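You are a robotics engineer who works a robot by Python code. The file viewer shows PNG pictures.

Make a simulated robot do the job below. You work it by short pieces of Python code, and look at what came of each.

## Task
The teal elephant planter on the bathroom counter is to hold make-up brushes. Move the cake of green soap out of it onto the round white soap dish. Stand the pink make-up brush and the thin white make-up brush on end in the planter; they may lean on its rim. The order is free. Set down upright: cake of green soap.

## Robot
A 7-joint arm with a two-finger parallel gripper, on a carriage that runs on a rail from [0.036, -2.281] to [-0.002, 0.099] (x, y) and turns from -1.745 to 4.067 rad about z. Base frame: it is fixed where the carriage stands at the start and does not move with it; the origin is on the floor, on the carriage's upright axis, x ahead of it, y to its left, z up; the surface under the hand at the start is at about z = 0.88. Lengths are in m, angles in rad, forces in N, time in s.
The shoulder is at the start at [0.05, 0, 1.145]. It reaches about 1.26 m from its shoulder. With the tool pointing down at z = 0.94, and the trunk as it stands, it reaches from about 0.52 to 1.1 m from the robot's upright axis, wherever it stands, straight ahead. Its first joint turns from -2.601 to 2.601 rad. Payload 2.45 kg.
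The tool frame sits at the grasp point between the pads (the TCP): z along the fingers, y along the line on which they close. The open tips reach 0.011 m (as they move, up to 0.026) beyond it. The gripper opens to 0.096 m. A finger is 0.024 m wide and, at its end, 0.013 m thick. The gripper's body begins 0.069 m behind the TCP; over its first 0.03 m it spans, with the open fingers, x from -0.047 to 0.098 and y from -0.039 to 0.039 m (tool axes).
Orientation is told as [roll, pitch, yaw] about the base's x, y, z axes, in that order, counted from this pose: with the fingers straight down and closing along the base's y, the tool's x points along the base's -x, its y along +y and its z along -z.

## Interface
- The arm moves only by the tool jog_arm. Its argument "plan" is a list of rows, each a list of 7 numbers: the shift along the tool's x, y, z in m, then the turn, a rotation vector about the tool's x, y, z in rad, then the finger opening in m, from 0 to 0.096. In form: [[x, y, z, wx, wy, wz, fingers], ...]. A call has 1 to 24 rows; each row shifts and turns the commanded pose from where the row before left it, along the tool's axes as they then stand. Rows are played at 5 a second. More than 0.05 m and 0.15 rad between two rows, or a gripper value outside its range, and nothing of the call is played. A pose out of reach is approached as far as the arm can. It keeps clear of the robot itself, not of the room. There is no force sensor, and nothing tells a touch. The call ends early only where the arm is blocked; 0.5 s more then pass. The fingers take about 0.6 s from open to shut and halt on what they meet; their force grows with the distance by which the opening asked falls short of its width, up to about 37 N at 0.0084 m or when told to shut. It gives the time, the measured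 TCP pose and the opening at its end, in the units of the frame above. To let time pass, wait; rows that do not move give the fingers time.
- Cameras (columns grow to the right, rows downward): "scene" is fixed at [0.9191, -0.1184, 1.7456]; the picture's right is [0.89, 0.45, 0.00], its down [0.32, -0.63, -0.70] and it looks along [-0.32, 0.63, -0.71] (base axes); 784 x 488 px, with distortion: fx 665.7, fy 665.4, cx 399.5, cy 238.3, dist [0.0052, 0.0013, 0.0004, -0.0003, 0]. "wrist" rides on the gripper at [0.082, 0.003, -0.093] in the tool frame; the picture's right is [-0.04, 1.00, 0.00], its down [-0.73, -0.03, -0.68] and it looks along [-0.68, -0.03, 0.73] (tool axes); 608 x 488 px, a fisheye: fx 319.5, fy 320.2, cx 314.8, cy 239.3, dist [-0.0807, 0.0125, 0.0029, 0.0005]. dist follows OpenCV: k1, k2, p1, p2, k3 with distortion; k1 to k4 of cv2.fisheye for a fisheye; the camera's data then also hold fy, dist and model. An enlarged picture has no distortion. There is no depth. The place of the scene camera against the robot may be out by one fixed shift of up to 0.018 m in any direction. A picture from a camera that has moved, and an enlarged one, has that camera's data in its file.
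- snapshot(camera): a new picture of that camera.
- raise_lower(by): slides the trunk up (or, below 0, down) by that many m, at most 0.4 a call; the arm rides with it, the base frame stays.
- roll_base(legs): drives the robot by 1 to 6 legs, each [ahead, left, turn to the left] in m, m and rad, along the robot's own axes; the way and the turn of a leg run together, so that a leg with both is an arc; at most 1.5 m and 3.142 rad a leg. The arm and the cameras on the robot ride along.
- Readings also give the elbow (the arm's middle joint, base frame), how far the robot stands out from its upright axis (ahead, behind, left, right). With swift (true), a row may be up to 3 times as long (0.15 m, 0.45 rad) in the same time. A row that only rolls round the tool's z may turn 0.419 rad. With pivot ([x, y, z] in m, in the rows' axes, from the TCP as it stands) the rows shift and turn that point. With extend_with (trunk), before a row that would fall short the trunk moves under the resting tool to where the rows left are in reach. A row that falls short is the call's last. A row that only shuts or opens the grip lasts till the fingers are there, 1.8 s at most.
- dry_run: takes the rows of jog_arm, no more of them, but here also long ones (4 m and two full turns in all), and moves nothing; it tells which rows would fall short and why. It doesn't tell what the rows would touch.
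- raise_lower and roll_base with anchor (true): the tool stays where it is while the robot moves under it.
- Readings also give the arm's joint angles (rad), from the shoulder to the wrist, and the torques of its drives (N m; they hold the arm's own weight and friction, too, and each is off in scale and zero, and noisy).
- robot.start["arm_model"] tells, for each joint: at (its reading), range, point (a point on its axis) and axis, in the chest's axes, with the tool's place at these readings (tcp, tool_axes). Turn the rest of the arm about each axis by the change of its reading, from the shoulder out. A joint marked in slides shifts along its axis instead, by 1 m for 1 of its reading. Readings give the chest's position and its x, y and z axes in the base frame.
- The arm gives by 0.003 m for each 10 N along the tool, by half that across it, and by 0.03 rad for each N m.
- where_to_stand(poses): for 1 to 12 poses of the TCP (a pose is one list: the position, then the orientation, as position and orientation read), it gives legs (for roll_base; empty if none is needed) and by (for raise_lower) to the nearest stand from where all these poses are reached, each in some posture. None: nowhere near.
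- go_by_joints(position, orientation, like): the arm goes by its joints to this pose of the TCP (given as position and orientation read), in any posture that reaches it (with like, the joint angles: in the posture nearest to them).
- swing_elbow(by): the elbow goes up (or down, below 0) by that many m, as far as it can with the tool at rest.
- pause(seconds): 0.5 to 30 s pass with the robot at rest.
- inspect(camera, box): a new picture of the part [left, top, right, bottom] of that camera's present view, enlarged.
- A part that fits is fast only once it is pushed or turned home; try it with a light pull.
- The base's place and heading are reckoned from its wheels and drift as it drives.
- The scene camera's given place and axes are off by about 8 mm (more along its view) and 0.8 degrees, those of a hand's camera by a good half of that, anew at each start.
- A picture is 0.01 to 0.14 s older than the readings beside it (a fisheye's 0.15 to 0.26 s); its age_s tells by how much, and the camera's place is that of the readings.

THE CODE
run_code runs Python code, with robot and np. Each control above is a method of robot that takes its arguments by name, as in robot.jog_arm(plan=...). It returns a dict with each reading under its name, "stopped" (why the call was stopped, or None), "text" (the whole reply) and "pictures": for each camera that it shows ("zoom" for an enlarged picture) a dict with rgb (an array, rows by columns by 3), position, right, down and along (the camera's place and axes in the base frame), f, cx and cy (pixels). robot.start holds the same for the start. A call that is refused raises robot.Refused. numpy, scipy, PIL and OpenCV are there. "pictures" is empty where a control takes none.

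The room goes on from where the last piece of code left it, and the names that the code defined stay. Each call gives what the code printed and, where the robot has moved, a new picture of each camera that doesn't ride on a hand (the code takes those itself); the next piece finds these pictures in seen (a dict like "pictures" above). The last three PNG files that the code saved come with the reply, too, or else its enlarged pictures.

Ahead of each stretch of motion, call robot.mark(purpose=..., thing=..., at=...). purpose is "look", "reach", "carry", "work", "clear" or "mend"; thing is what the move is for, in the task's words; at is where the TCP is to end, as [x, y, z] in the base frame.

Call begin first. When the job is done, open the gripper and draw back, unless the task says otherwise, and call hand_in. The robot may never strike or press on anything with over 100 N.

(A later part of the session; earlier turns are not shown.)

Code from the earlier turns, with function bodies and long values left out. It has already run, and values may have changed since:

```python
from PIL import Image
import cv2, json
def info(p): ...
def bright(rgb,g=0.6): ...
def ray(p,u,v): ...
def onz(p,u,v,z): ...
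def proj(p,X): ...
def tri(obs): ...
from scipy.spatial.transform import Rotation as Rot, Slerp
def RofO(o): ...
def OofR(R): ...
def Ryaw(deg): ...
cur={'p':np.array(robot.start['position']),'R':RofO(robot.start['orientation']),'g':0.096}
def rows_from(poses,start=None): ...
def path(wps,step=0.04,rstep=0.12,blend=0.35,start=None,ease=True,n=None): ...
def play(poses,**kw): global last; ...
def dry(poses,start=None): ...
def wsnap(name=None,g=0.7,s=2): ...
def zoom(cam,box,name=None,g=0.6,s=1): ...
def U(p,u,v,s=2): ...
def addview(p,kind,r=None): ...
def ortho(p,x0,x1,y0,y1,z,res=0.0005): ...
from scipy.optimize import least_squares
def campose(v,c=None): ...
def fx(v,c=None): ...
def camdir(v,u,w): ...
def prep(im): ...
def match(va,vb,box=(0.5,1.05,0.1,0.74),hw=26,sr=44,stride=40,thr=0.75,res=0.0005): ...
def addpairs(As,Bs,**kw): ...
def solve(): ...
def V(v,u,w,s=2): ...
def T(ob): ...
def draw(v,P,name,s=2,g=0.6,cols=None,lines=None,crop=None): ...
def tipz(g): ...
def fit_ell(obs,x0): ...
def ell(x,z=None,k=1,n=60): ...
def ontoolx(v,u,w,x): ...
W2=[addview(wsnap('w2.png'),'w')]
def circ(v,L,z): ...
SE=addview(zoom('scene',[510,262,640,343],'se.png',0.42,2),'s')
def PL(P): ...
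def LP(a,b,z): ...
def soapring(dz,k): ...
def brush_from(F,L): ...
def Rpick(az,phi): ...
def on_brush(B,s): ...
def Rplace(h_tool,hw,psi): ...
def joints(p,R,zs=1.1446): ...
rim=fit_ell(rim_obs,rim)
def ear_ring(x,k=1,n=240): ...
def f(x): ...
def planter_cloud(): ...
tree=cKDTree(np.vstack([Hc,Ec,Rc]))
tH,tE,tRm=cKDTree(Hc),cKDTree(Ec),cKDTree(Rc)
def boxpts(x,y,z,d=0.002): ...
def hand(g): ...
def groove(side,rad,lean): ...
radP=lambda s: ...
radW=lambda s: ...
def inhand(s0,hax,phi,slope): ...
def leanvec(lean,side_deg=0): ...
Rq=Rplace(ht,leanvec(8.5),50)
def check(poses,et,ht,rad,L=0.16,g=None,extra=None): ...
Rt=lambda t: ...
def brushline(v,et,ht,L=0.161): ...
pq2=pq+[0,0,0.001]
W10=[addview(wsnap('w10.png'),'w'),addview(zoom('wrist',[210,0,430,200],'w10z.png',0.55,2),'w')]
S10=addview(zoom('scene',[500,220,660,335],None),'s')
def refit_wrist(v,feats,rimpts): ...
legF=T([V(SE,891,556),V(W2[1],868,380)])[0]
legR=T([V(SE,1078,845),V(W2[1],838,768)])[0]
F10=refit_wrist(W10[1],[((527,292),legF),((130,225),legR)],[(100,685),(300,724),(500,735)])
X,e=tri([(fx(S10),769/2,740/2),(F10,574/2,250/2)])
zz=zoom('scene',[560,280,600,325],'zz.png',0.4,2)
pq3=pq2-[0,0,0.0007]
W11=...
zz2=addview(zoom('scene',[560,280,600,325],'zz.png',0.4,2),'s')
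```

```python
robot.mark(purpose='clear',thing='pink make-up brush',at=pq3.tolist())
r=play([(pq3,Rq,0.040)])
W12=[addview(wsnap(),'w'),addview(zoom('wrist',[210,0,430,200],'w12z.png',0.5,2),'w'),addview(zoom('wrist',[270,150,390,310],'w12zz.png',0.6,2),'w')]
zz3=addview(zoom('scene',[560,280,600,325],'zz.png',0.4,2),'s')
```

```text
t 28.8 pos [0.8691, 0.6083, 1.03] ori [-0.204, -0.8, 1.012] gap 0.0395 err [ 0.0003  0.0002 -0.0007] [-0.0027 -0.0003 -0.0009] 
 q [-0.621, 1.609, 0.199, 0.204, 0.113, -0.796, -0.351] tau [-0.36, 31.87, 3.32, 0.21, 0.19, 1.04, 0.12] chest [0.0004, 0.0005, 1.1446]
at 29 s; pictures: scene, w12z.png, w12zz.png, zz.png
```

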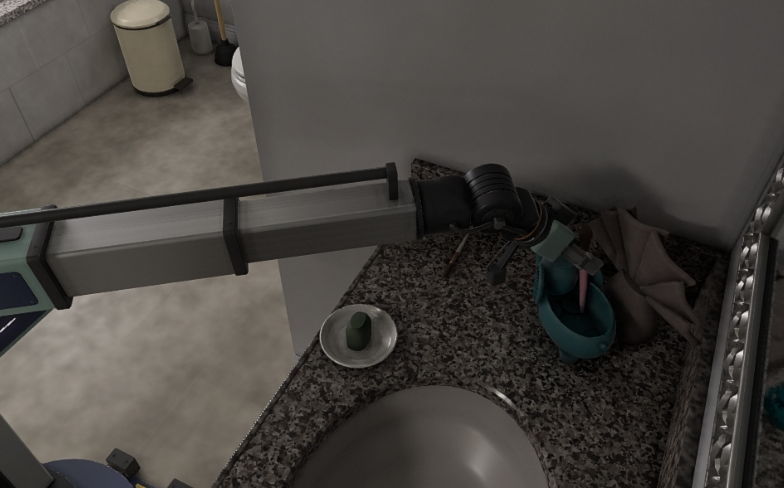

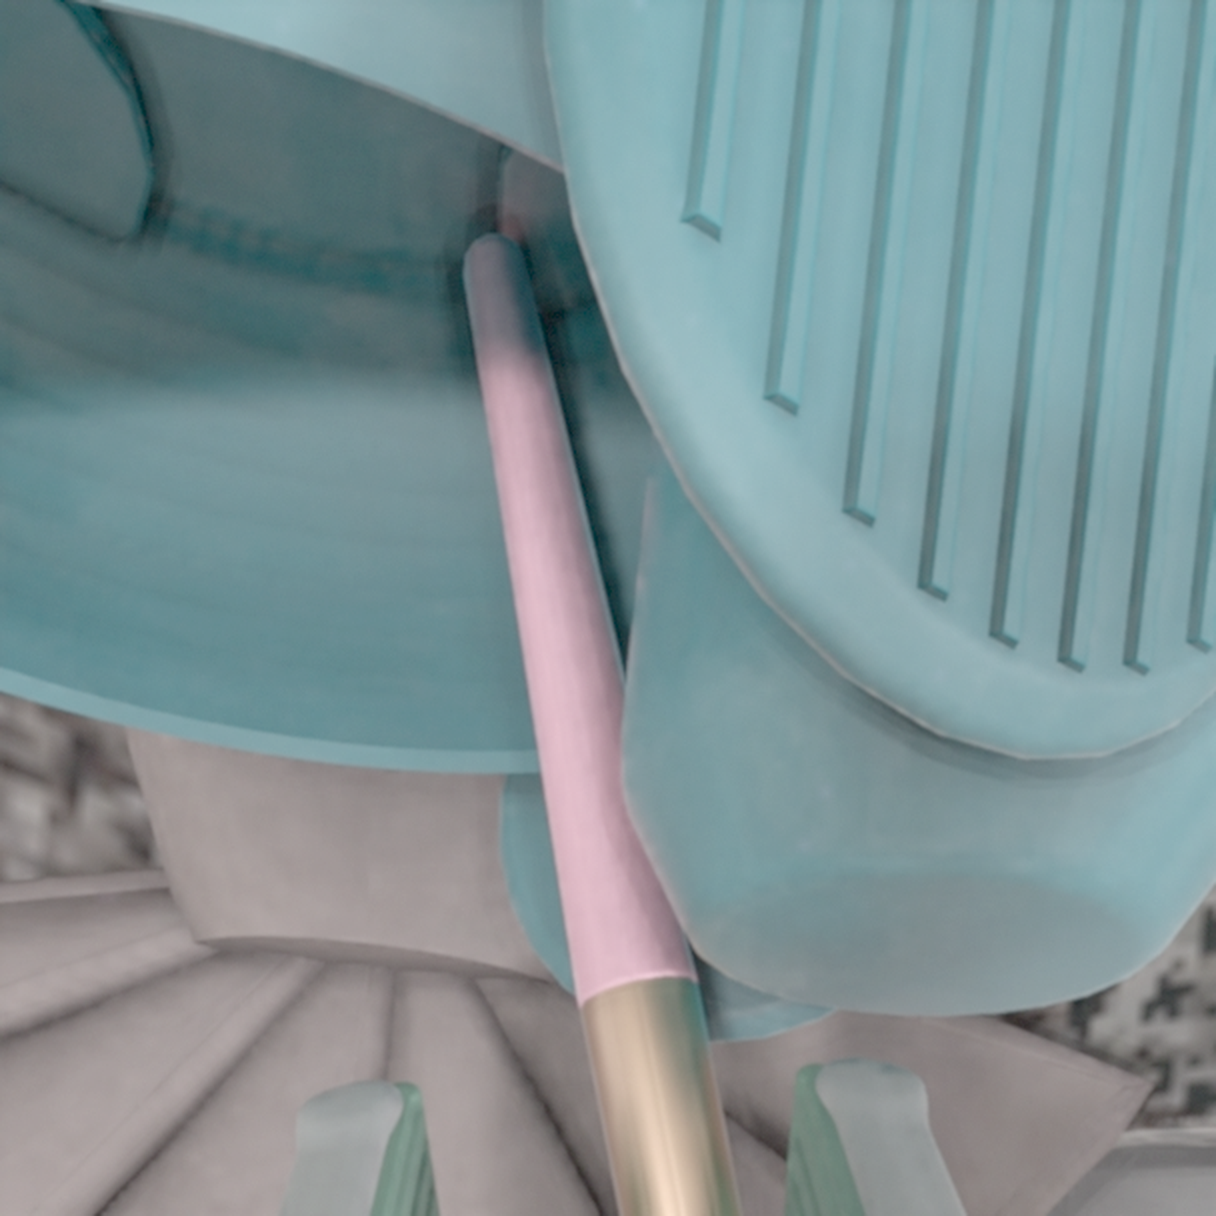

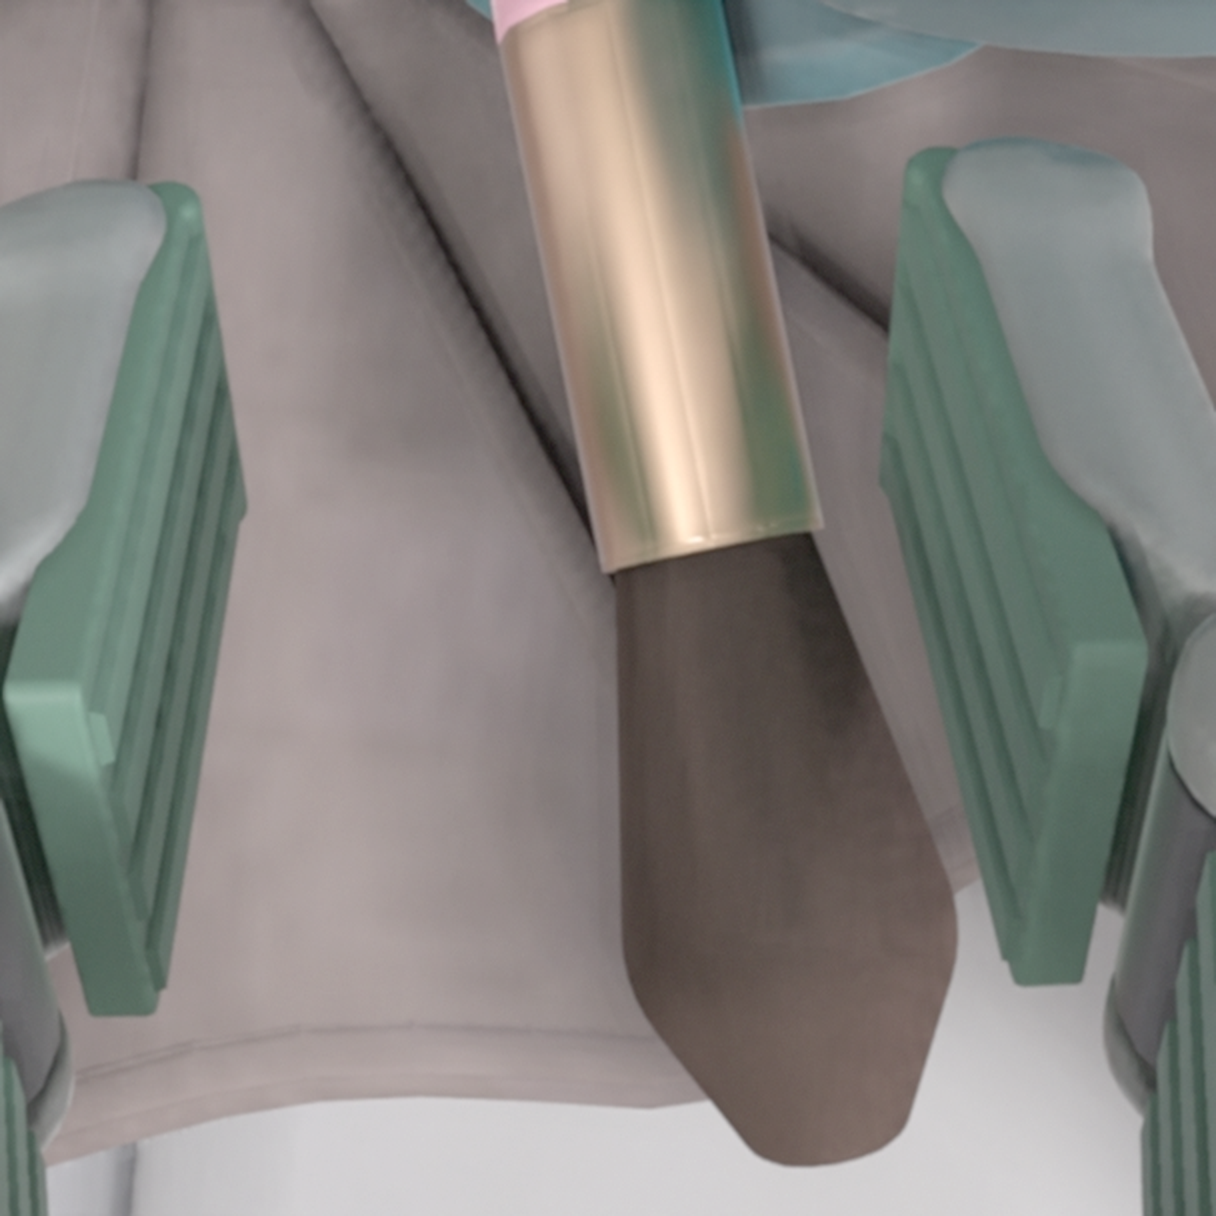

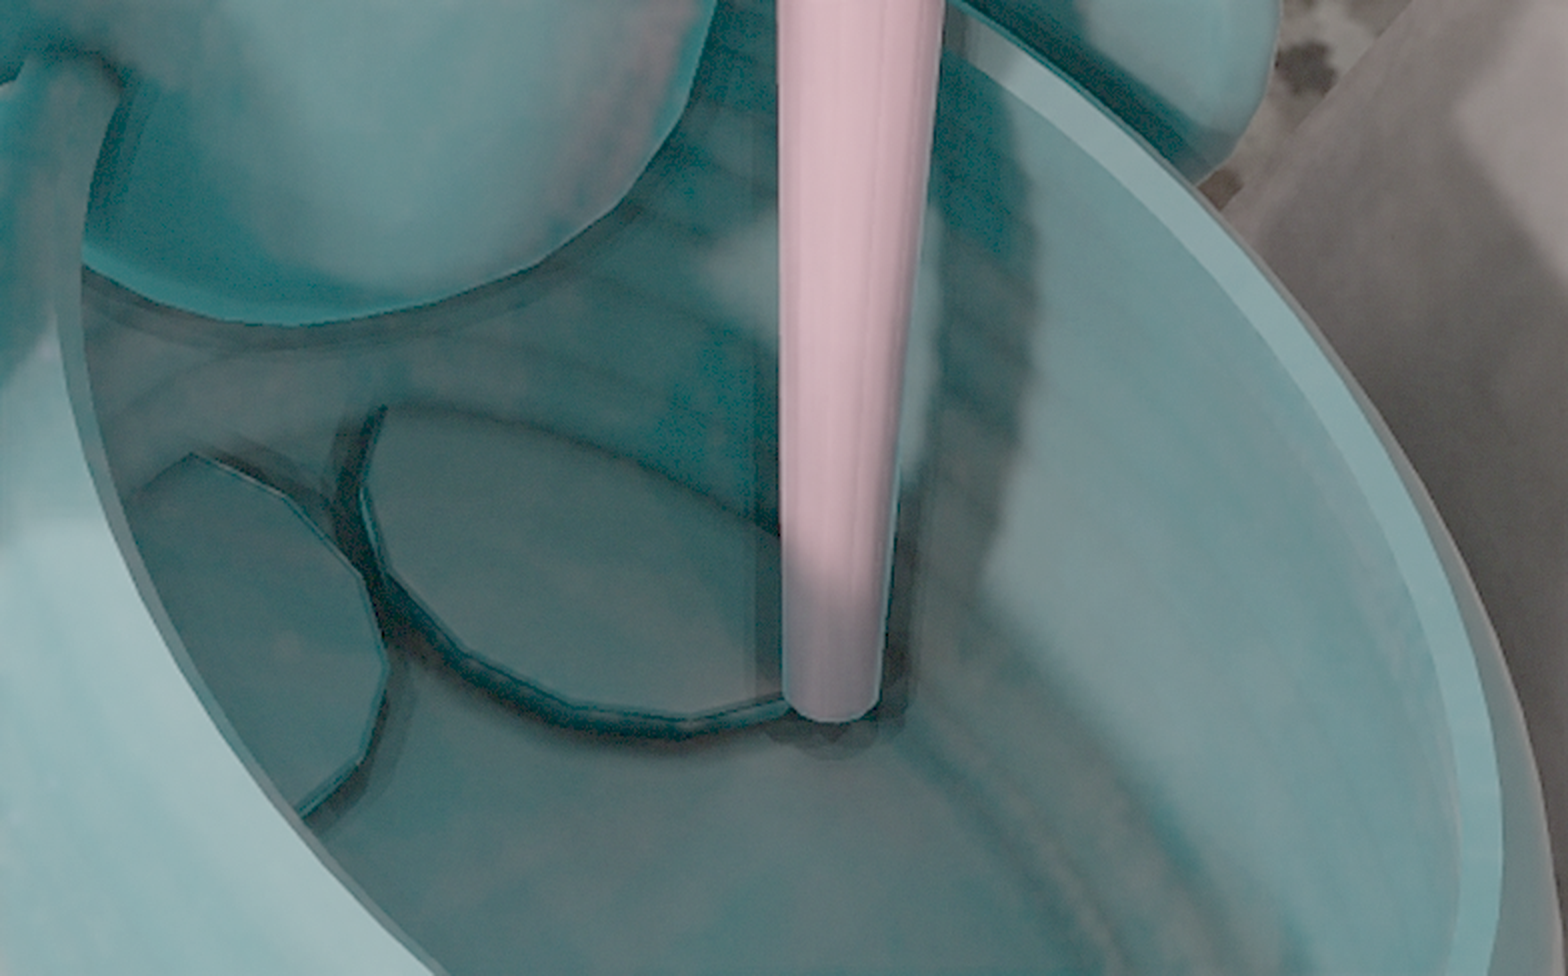

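```python
def plane(F,a,b):
    o,d1=ray(F,(a[0]+.5)/2-.5,(a[1]+.5)/2-.5); _,d2=ray(F,(b[0]+.5)/2-.5,(b[1]+.5)/2-.5); n=np.cross(d1,d2); n/=np.linalg.norm(n); return n,n@o
def axis(p1,p2,zs):
    return np.array([PL(np.linalg.solve(np.array([p1[0],p2[0],[0,0,1]]),[p1[1],p2[1],z])) for z in zs])
F11=refit_wrist(W11[1],[((125,245),legR)],[(100,705),(300,741),(500,753)])
F12=refit_wrist(W12[1],[((125,238),legR)],[(100,700),(300,737),(500,750)])
zs=[0.907,0.945,0.958,0.975,1.03]
zz=dict(zz,kind='s')
for nm,Fw,a,b,vs,c,d in (('A',F10,(574,265),(604,1000),zz,(742,590),(840,0)),('B',F11,(515,275),(619,1003),zz2,(800,650),(854,0)),('C',F12,(497,272),(639,992),zz3,(832,690),(860,0))):
    A=axis(plane(Fw,a,b),plane(fx(vs),c,d),zs); dd=A[-1]-A[0]
    print(nm,'lean a,b',np.degrees(np.arctan2(dd[:2],dd[2]))); print(A[:,:2].ravel())
    ss=np.arange(0.03,0.1,0.001); P=np.array([LP(*(A[0]+dd/np.linalg.norm(dd)*s)) for s in ss])
    for n2,t_ in (('head',tH),('rim',tRm),('ear',tE)):
        D=t_.query(P)[0]; i=np.argmin(D-radP(ss)); print('   ',n2,'gap',round(D[i]-radP(ss[i]),4),'at s',round(ss[i],3))
print(tri([(fx(zz2),800/2,662/2),(F11,514/2,262/2)]),tri([(fx(zz3),832/2,696/2),(F12,495/2,256/2)]))
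```

```text
shift [ 0.0003 -0.0006 -0.0008] res [ 0.5 -0.3  0.4  1.3 -0.2 -0.7  0.2 -0.4 -0.5]
shift [-0.0001 -0.0019 -0.0024] res [ 0.4 -0.5  0.2  1.1 -0.1 -0.4 -0.1 -1.2 -1.6]
A lean a,b [-8.3384 -0.6346]
[-0.029   0.0256 -0.0345  0.0252 -0.0364  0.0251 -0.0389  0.0249 -0.047
  0.0243]
    head gap 0.002 at s 0.07
    rim gap 0.0036 at s 0.053
    ear gap 0.0101 at s 0.086
B lean a,b [-14.1229  -1.0938]
[-0.0218  0.0267 -0.0314  0.026  -0.0347  0.0258 -0.039   0.0254 -0.0528
  0.0244]
    head gap 0.0021 at s 0.072
    rim gap 0.0038 at s 0.055
    ear gap 0.0089 at s 0.089
C lean a,b [-17.1096  -1.5509]
[-0.0194  0.0282 -0.0311  0.0272 -0.0351  0.0268 -0.0403  0.0264 -0.0572
  0.0249]
    head gap 0.0017 at s 0.073
    rim gap 0.0027 at s 0.056
    ear gap 0.0071 at s 0.09
(array([0.8997, 0.6063, 0.9071]), [0.0001, 0.0001]) (array([0.9028, 0.6054, 0.9061]), [0.0004, 0.0004])
at 29 s; pictures: none, as the robot has not moved
```

```python
fw=np.array([np.cos(np.radians(50)),np.sin(np.radians(50)),0])
pq4=pq3+[0,0,0.0035]+0.002*fw
robot.mark(purpose='mend',thing='pink make-up brush',at=pq4.tolist())
r=play([(pq4,Rq,0.030),(pq4,Rq,0.004)])
W13=[addview(wsnap(),'w'),addview(zoom('wrist',[210,0,430,200],'w13z.png',0.5,2),'w'),addview(zoom('wrist',[270,150,390,310],'w13zz.png',0.6,2),'w')]
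zz4=addview(zoom('scene',[560,280,600,325],'zz.png',0.4,2),'s')
```

```text
t 29.4 pos [0.8701, 0.6077, 1.0329] ori [-0.204, -0.798, 1.012] gap 0.0199 err [ 0.0001 -0.002  -0.0013] [-0.0044  0.0008 -0.0008] 
 q [-0.623, 1.613, 0.201, 0.204, 0.11, -0.801, -0.347] tau [-1.79, 32.4, 3.83, 1.99, 0.19, 1.02, 0.17] chest [0.0004, 0.0004, 1.1446]
at 29 s; pictures: scene, w13z.png, w13zz.png, zz.png
```

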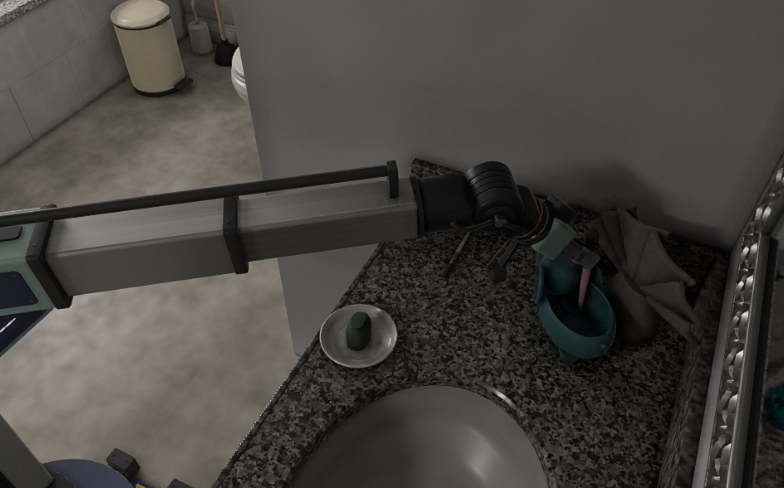

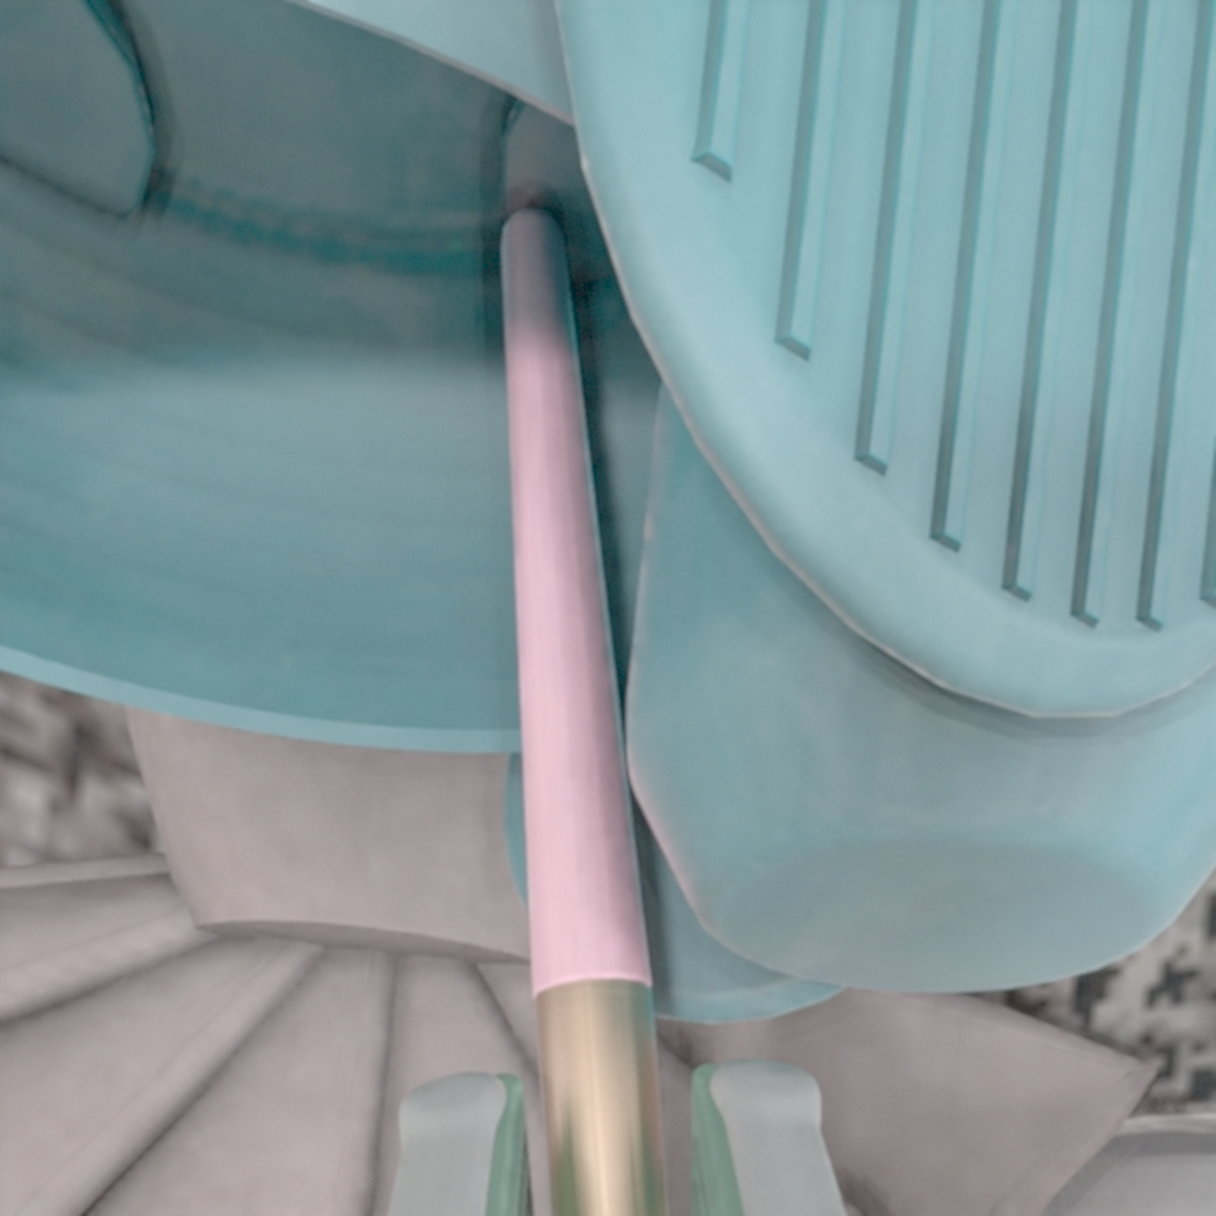

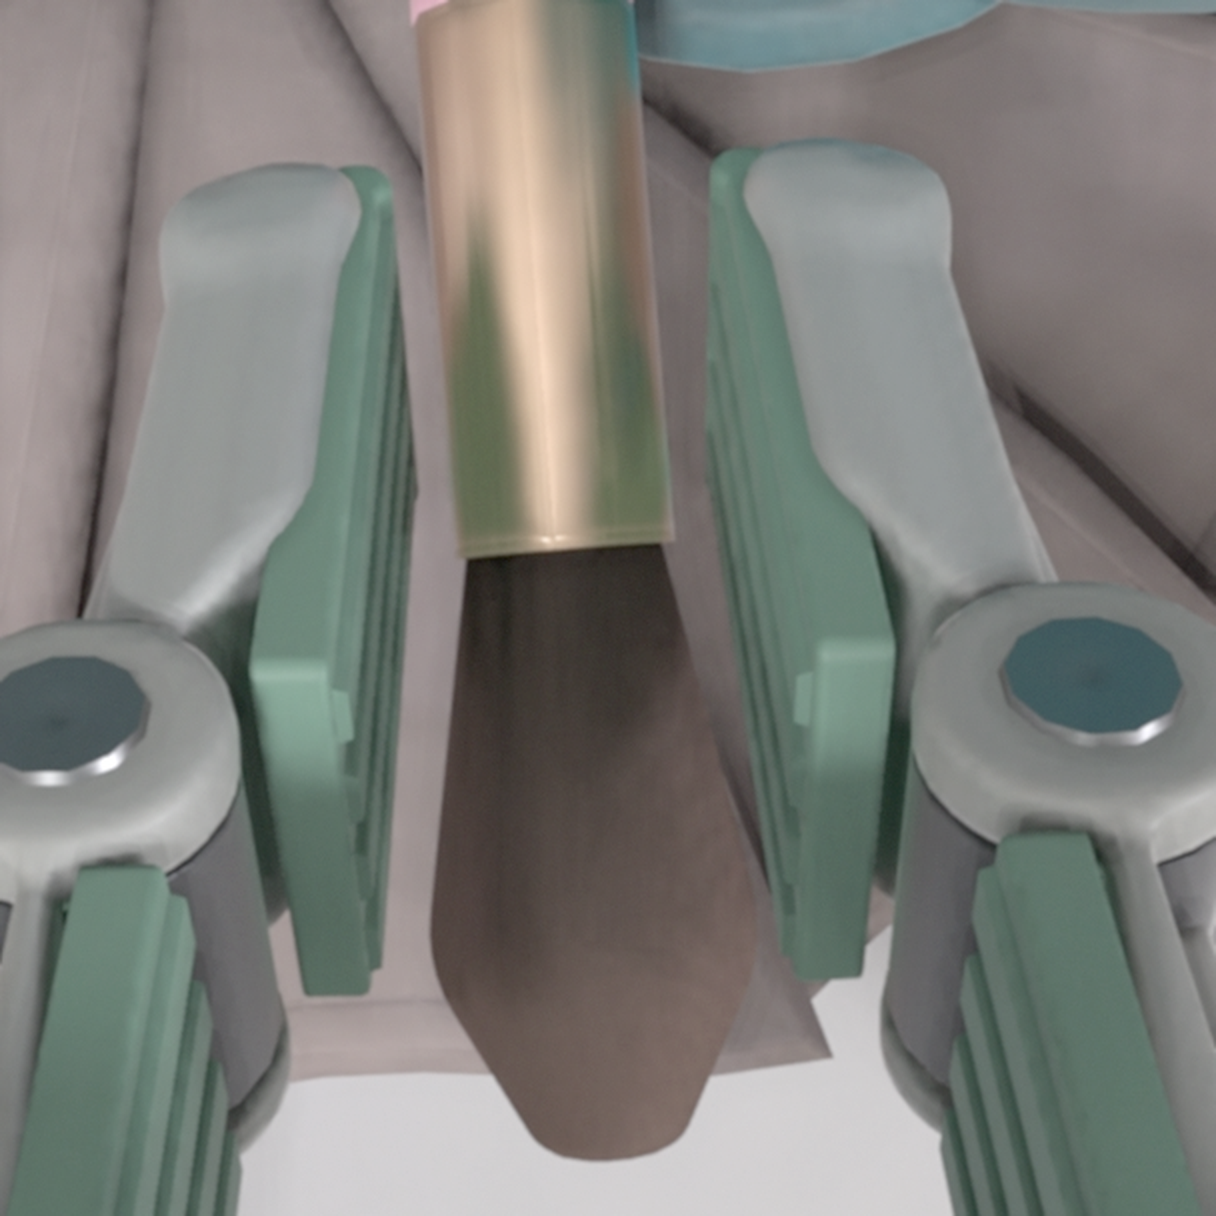

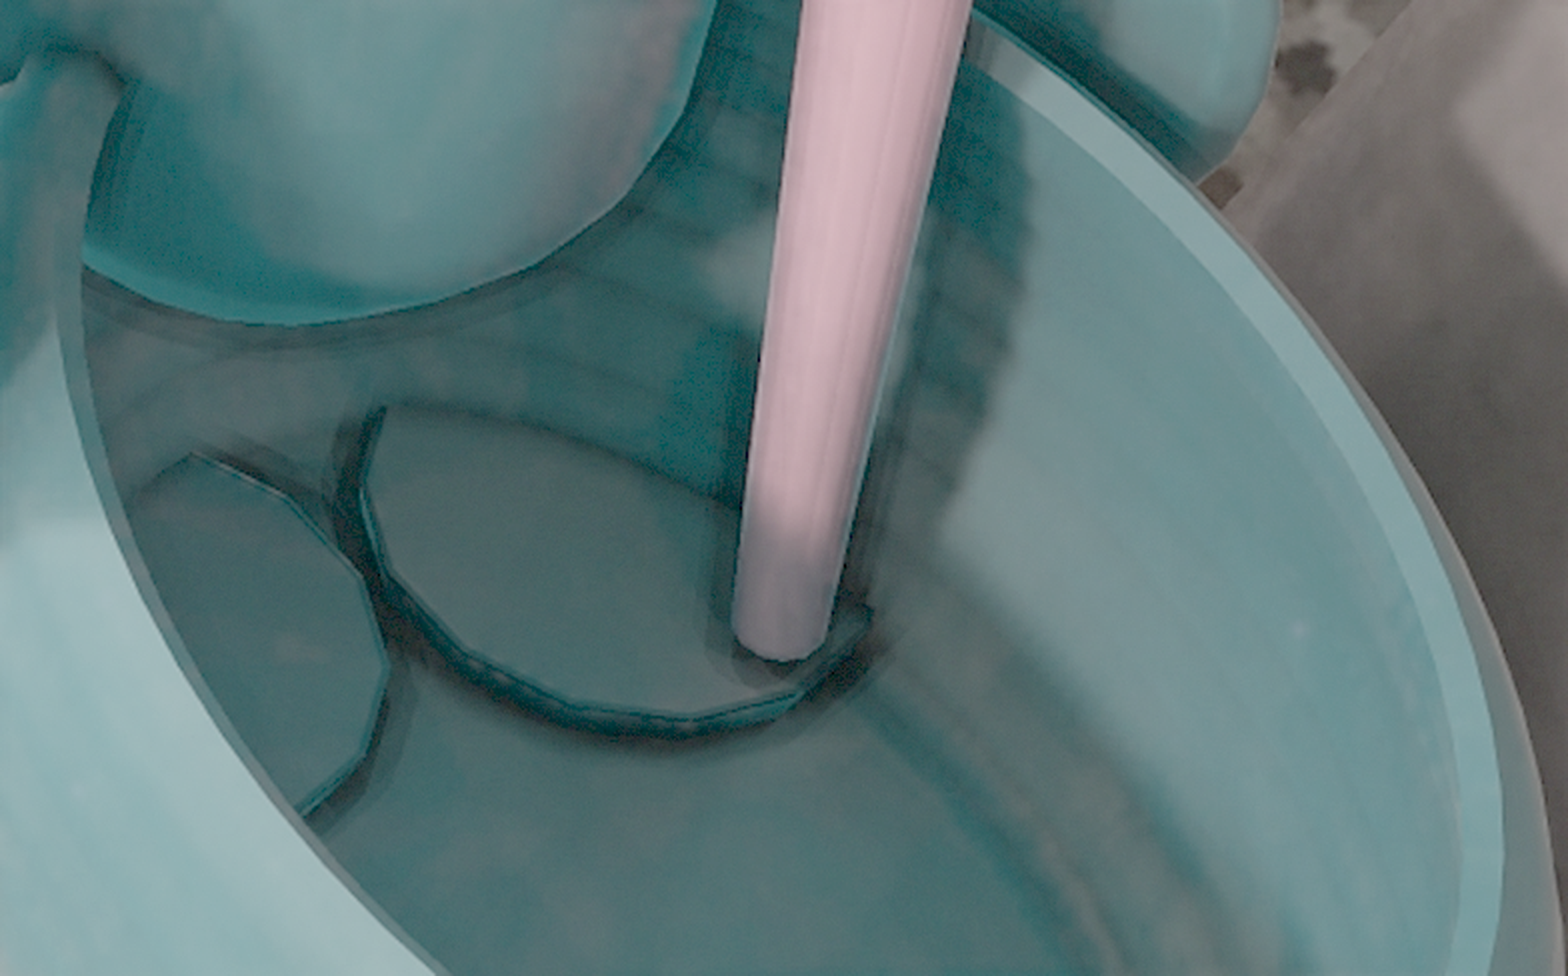

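```python
F13=refit_wrist(W13[1],[((128,215),legR)],[(100,678),(300,717),(500,731)])
A=axis(plane(F13,(533,240),(593,986)),plane(fx(zz4),(782,625),(887,0)),zs); dd=A[-1]-A[0]; print(np.degrees(np.arctan2(dd[:2],dd[2])),A[:,:2].ravel())
tipD,e=tri([(fx(zz4),782/2,637/2),(F13,532/2,228/2)]); print(PL(tipD),e)
hD=LP(*A[0])-LP(*A[-1]); hD/=np.linalg.norm(hD)
def rot_to(a,b):
    ax=np.cross(a,b); s=np.linalg.norm(ax); return Rot.from_rotvec(ax/s*np.arctan2(s,a@b)).as_matrix()
hT=leanvec(4.3,-0.8); tipT=LP(-0.0335,0.0245,0.9068)
Q=rot_to(hD,hT); R5=Q@cur['R']; p5=tipT+Q@(cur['p']-tipD); print(p5,p5-cur['p'],joints(p5,R5)[0])
ss=np.arange(0.0,0.1,0.001); P=tipT-np.outer(ss,hT)
for n2,t_ in (('head',tH),('rim',tRm),('ear',tE)):
    D=t_.query(P)[0]; i=np.argmin(D-radP(ss)); print('   ',n2,'gap',round(D[i]-radP(ss[i]),4),'at s',round(ss[i],3))
print('hand',tree.query(hand(0.04)@R5.T+p5)[0].min())
```

```text
shift [-0.0003 -0.0012 -0.0023] res [ 0.4 -0.2  0.3  0.9 -0.1 -0.1 -0.2 -0.8 -1.6]
[-10.8329   1.1267] [-0.0231  0.0255 -0.0303  0.0263 -0.0328  0.0265 -0.0361  0.0269 -0.0466
  0.028 ]
[-0.0235  0.0258  0.9082] [0.0004, 0.0004]
[0.8716 0.6051 1.0344] [ 0.0016 -0.0046  0.0001] [-0.5974  1.6123  0.8652  0.2448 -0.8119 -0.3707]
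    head gap 0.0026 at s 0.064
    rim gap 0.0031 at s 0.053
    ear gap 0.0099 at s 0.085
hand 0.014413370852048775
at 29 s; pictures: none, as the robot has not moved
```

```python
robot.mark(purpose='mend',thing='pink make-up brush',at=p5.tolist())
Rh=Slerp([0,1],Rot.from_matrix([cur['R'],R5]))(0.5).as_matrix()
r=play([((cur['p']+p5)/2+[0,0,0.0015],Rh,0.004),(p5+[0,0,0.002],R5,0.004),(p5,R5,0.004)])
W14=[addview(wsnap('w14.png'),'w'),addview(zoom('wrist',[210,0,430,200],'w14z.png',0.5,2),'w')]
zz5=addview(zoom('scene',[560,280,600,325],'zz.png',0.4,2),'s')
```

```text
t 30.4 pos [0.8716, 0.6038, 1.034] ori [-0.039, -0.825, 0.892] gap 0.0199 err [-0.     -0.0013 -0.0004] [-0.0031  0.0032  0.0006] 
 q [-0.597, 1.611, 0.201, 0.206, 0.243, -0.815, -0.37] tau [-0.37, 31.64, 3.99, 1.51, 0.54, 0.95, 0.25] chest [0.0003, 0.0004, 1.1446]
at 30 s; pictures: scene, w14.png, w14z.png, zz.png
```

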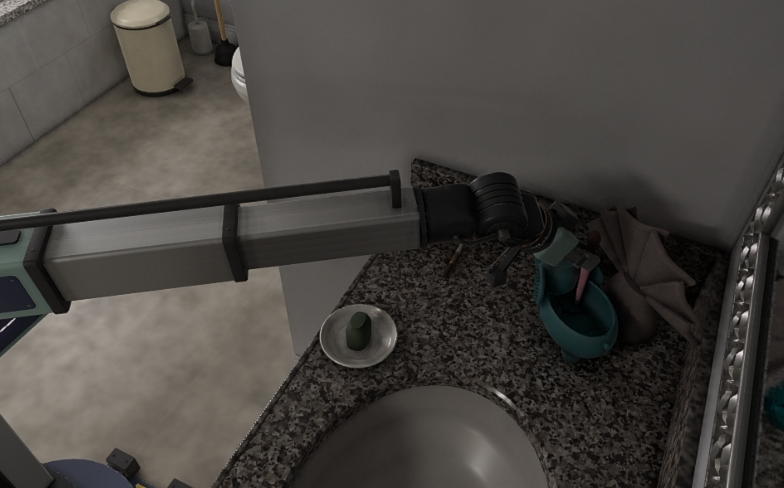

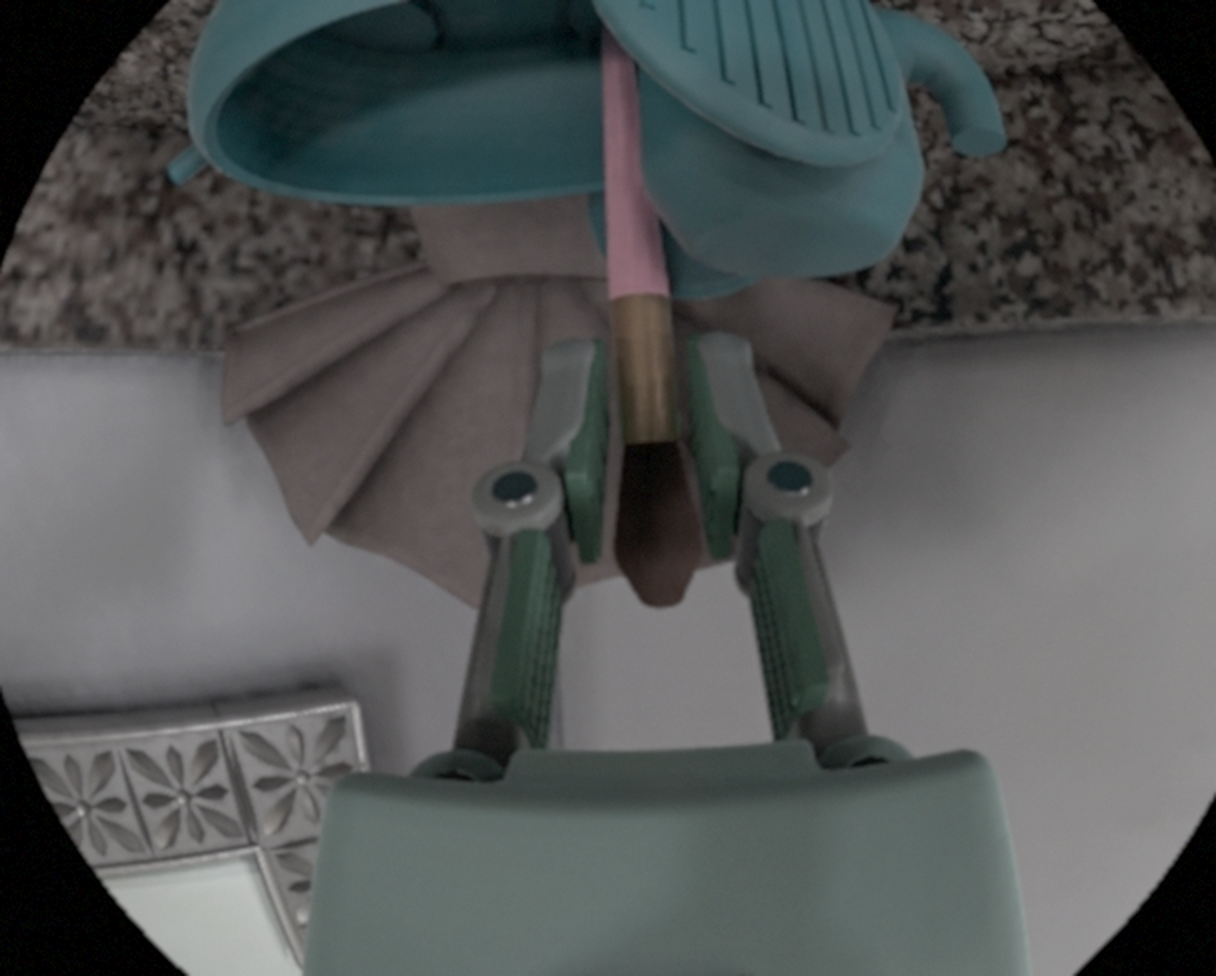

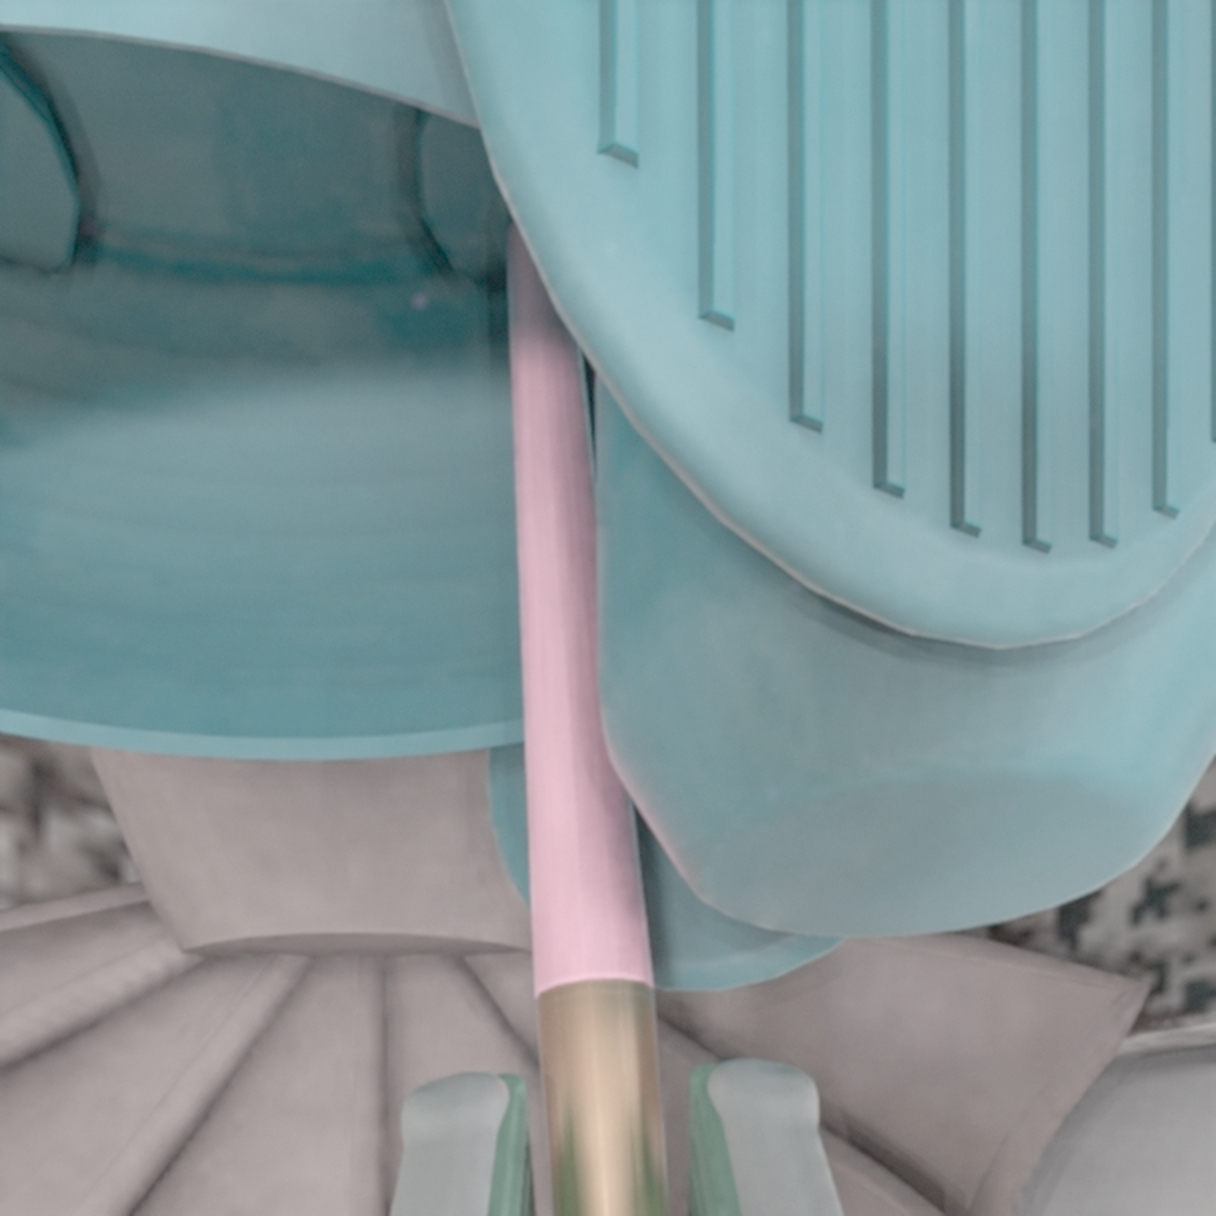

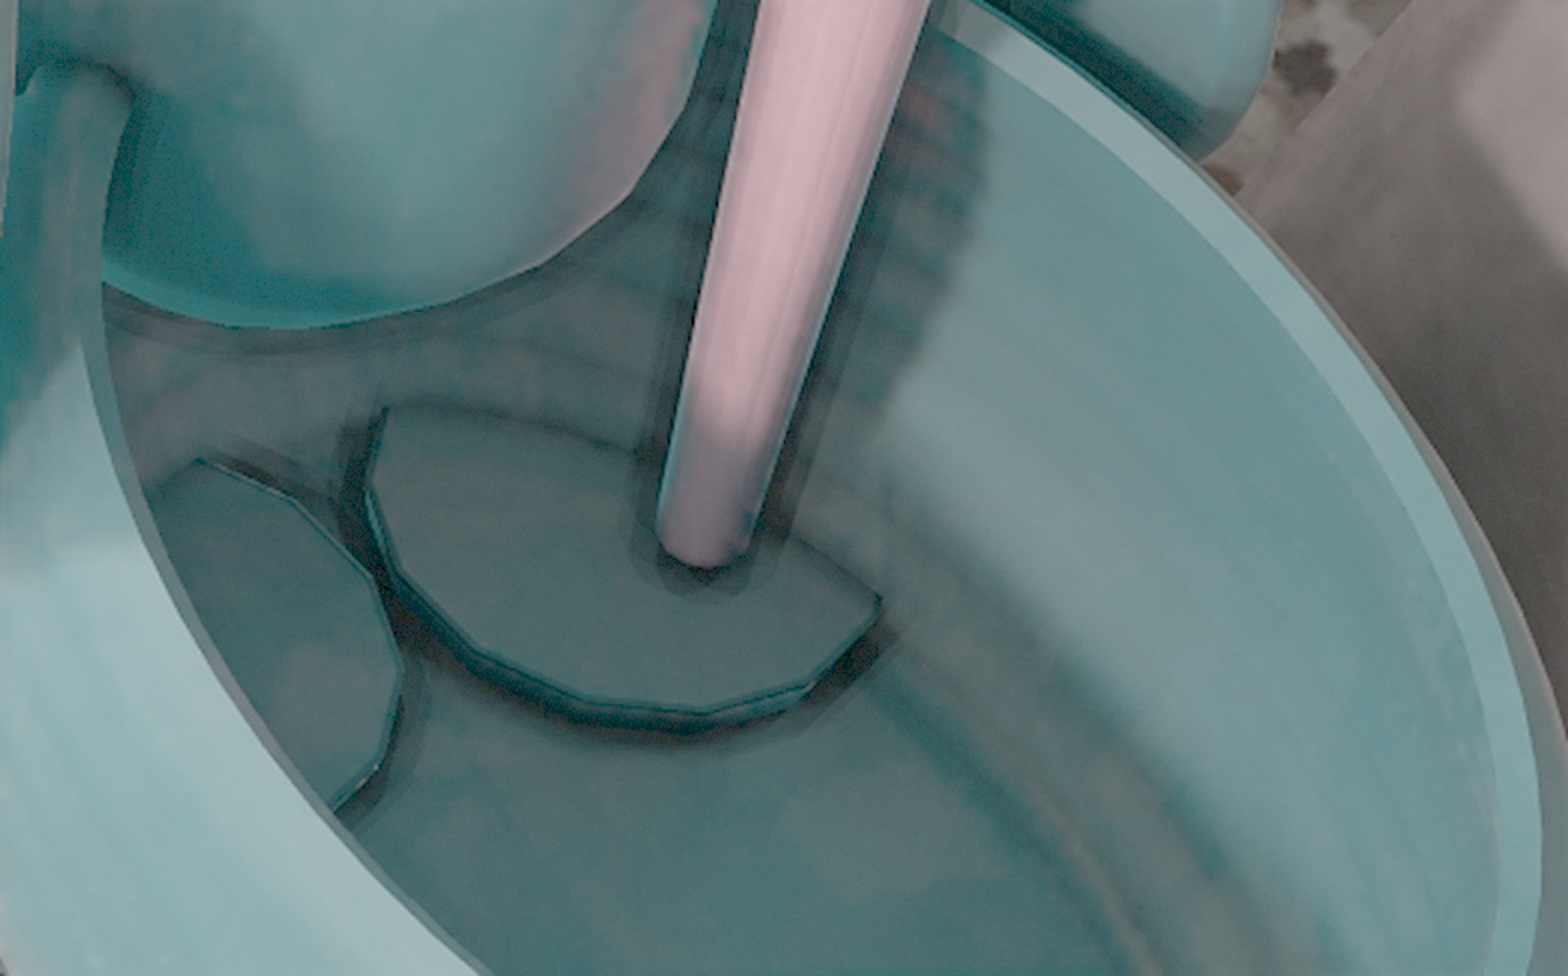

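```python
SE2=addview(zoom('scene',[510,262,640,343],'se2.png',0.42,2),'s')
a=cv2.cvtColor(bright(SE['rgb'],.42),cv2.COLOR_RGB2GRAY); b=cv2.cvtColor(bright(SE2['rgb'],.42),cv2.COLOR_RGB2GRAY)
Image.fromarray(np.dstack([a,b,b])).resize((1568,976),Image.LANCZOS).save('d.png')
S14=addview(zoom('scene',[490,215,690,380],'s14.png',0.5,2),'s')
```

```text
at 30 s; pictures: se2.png, d.png, s14.png
```

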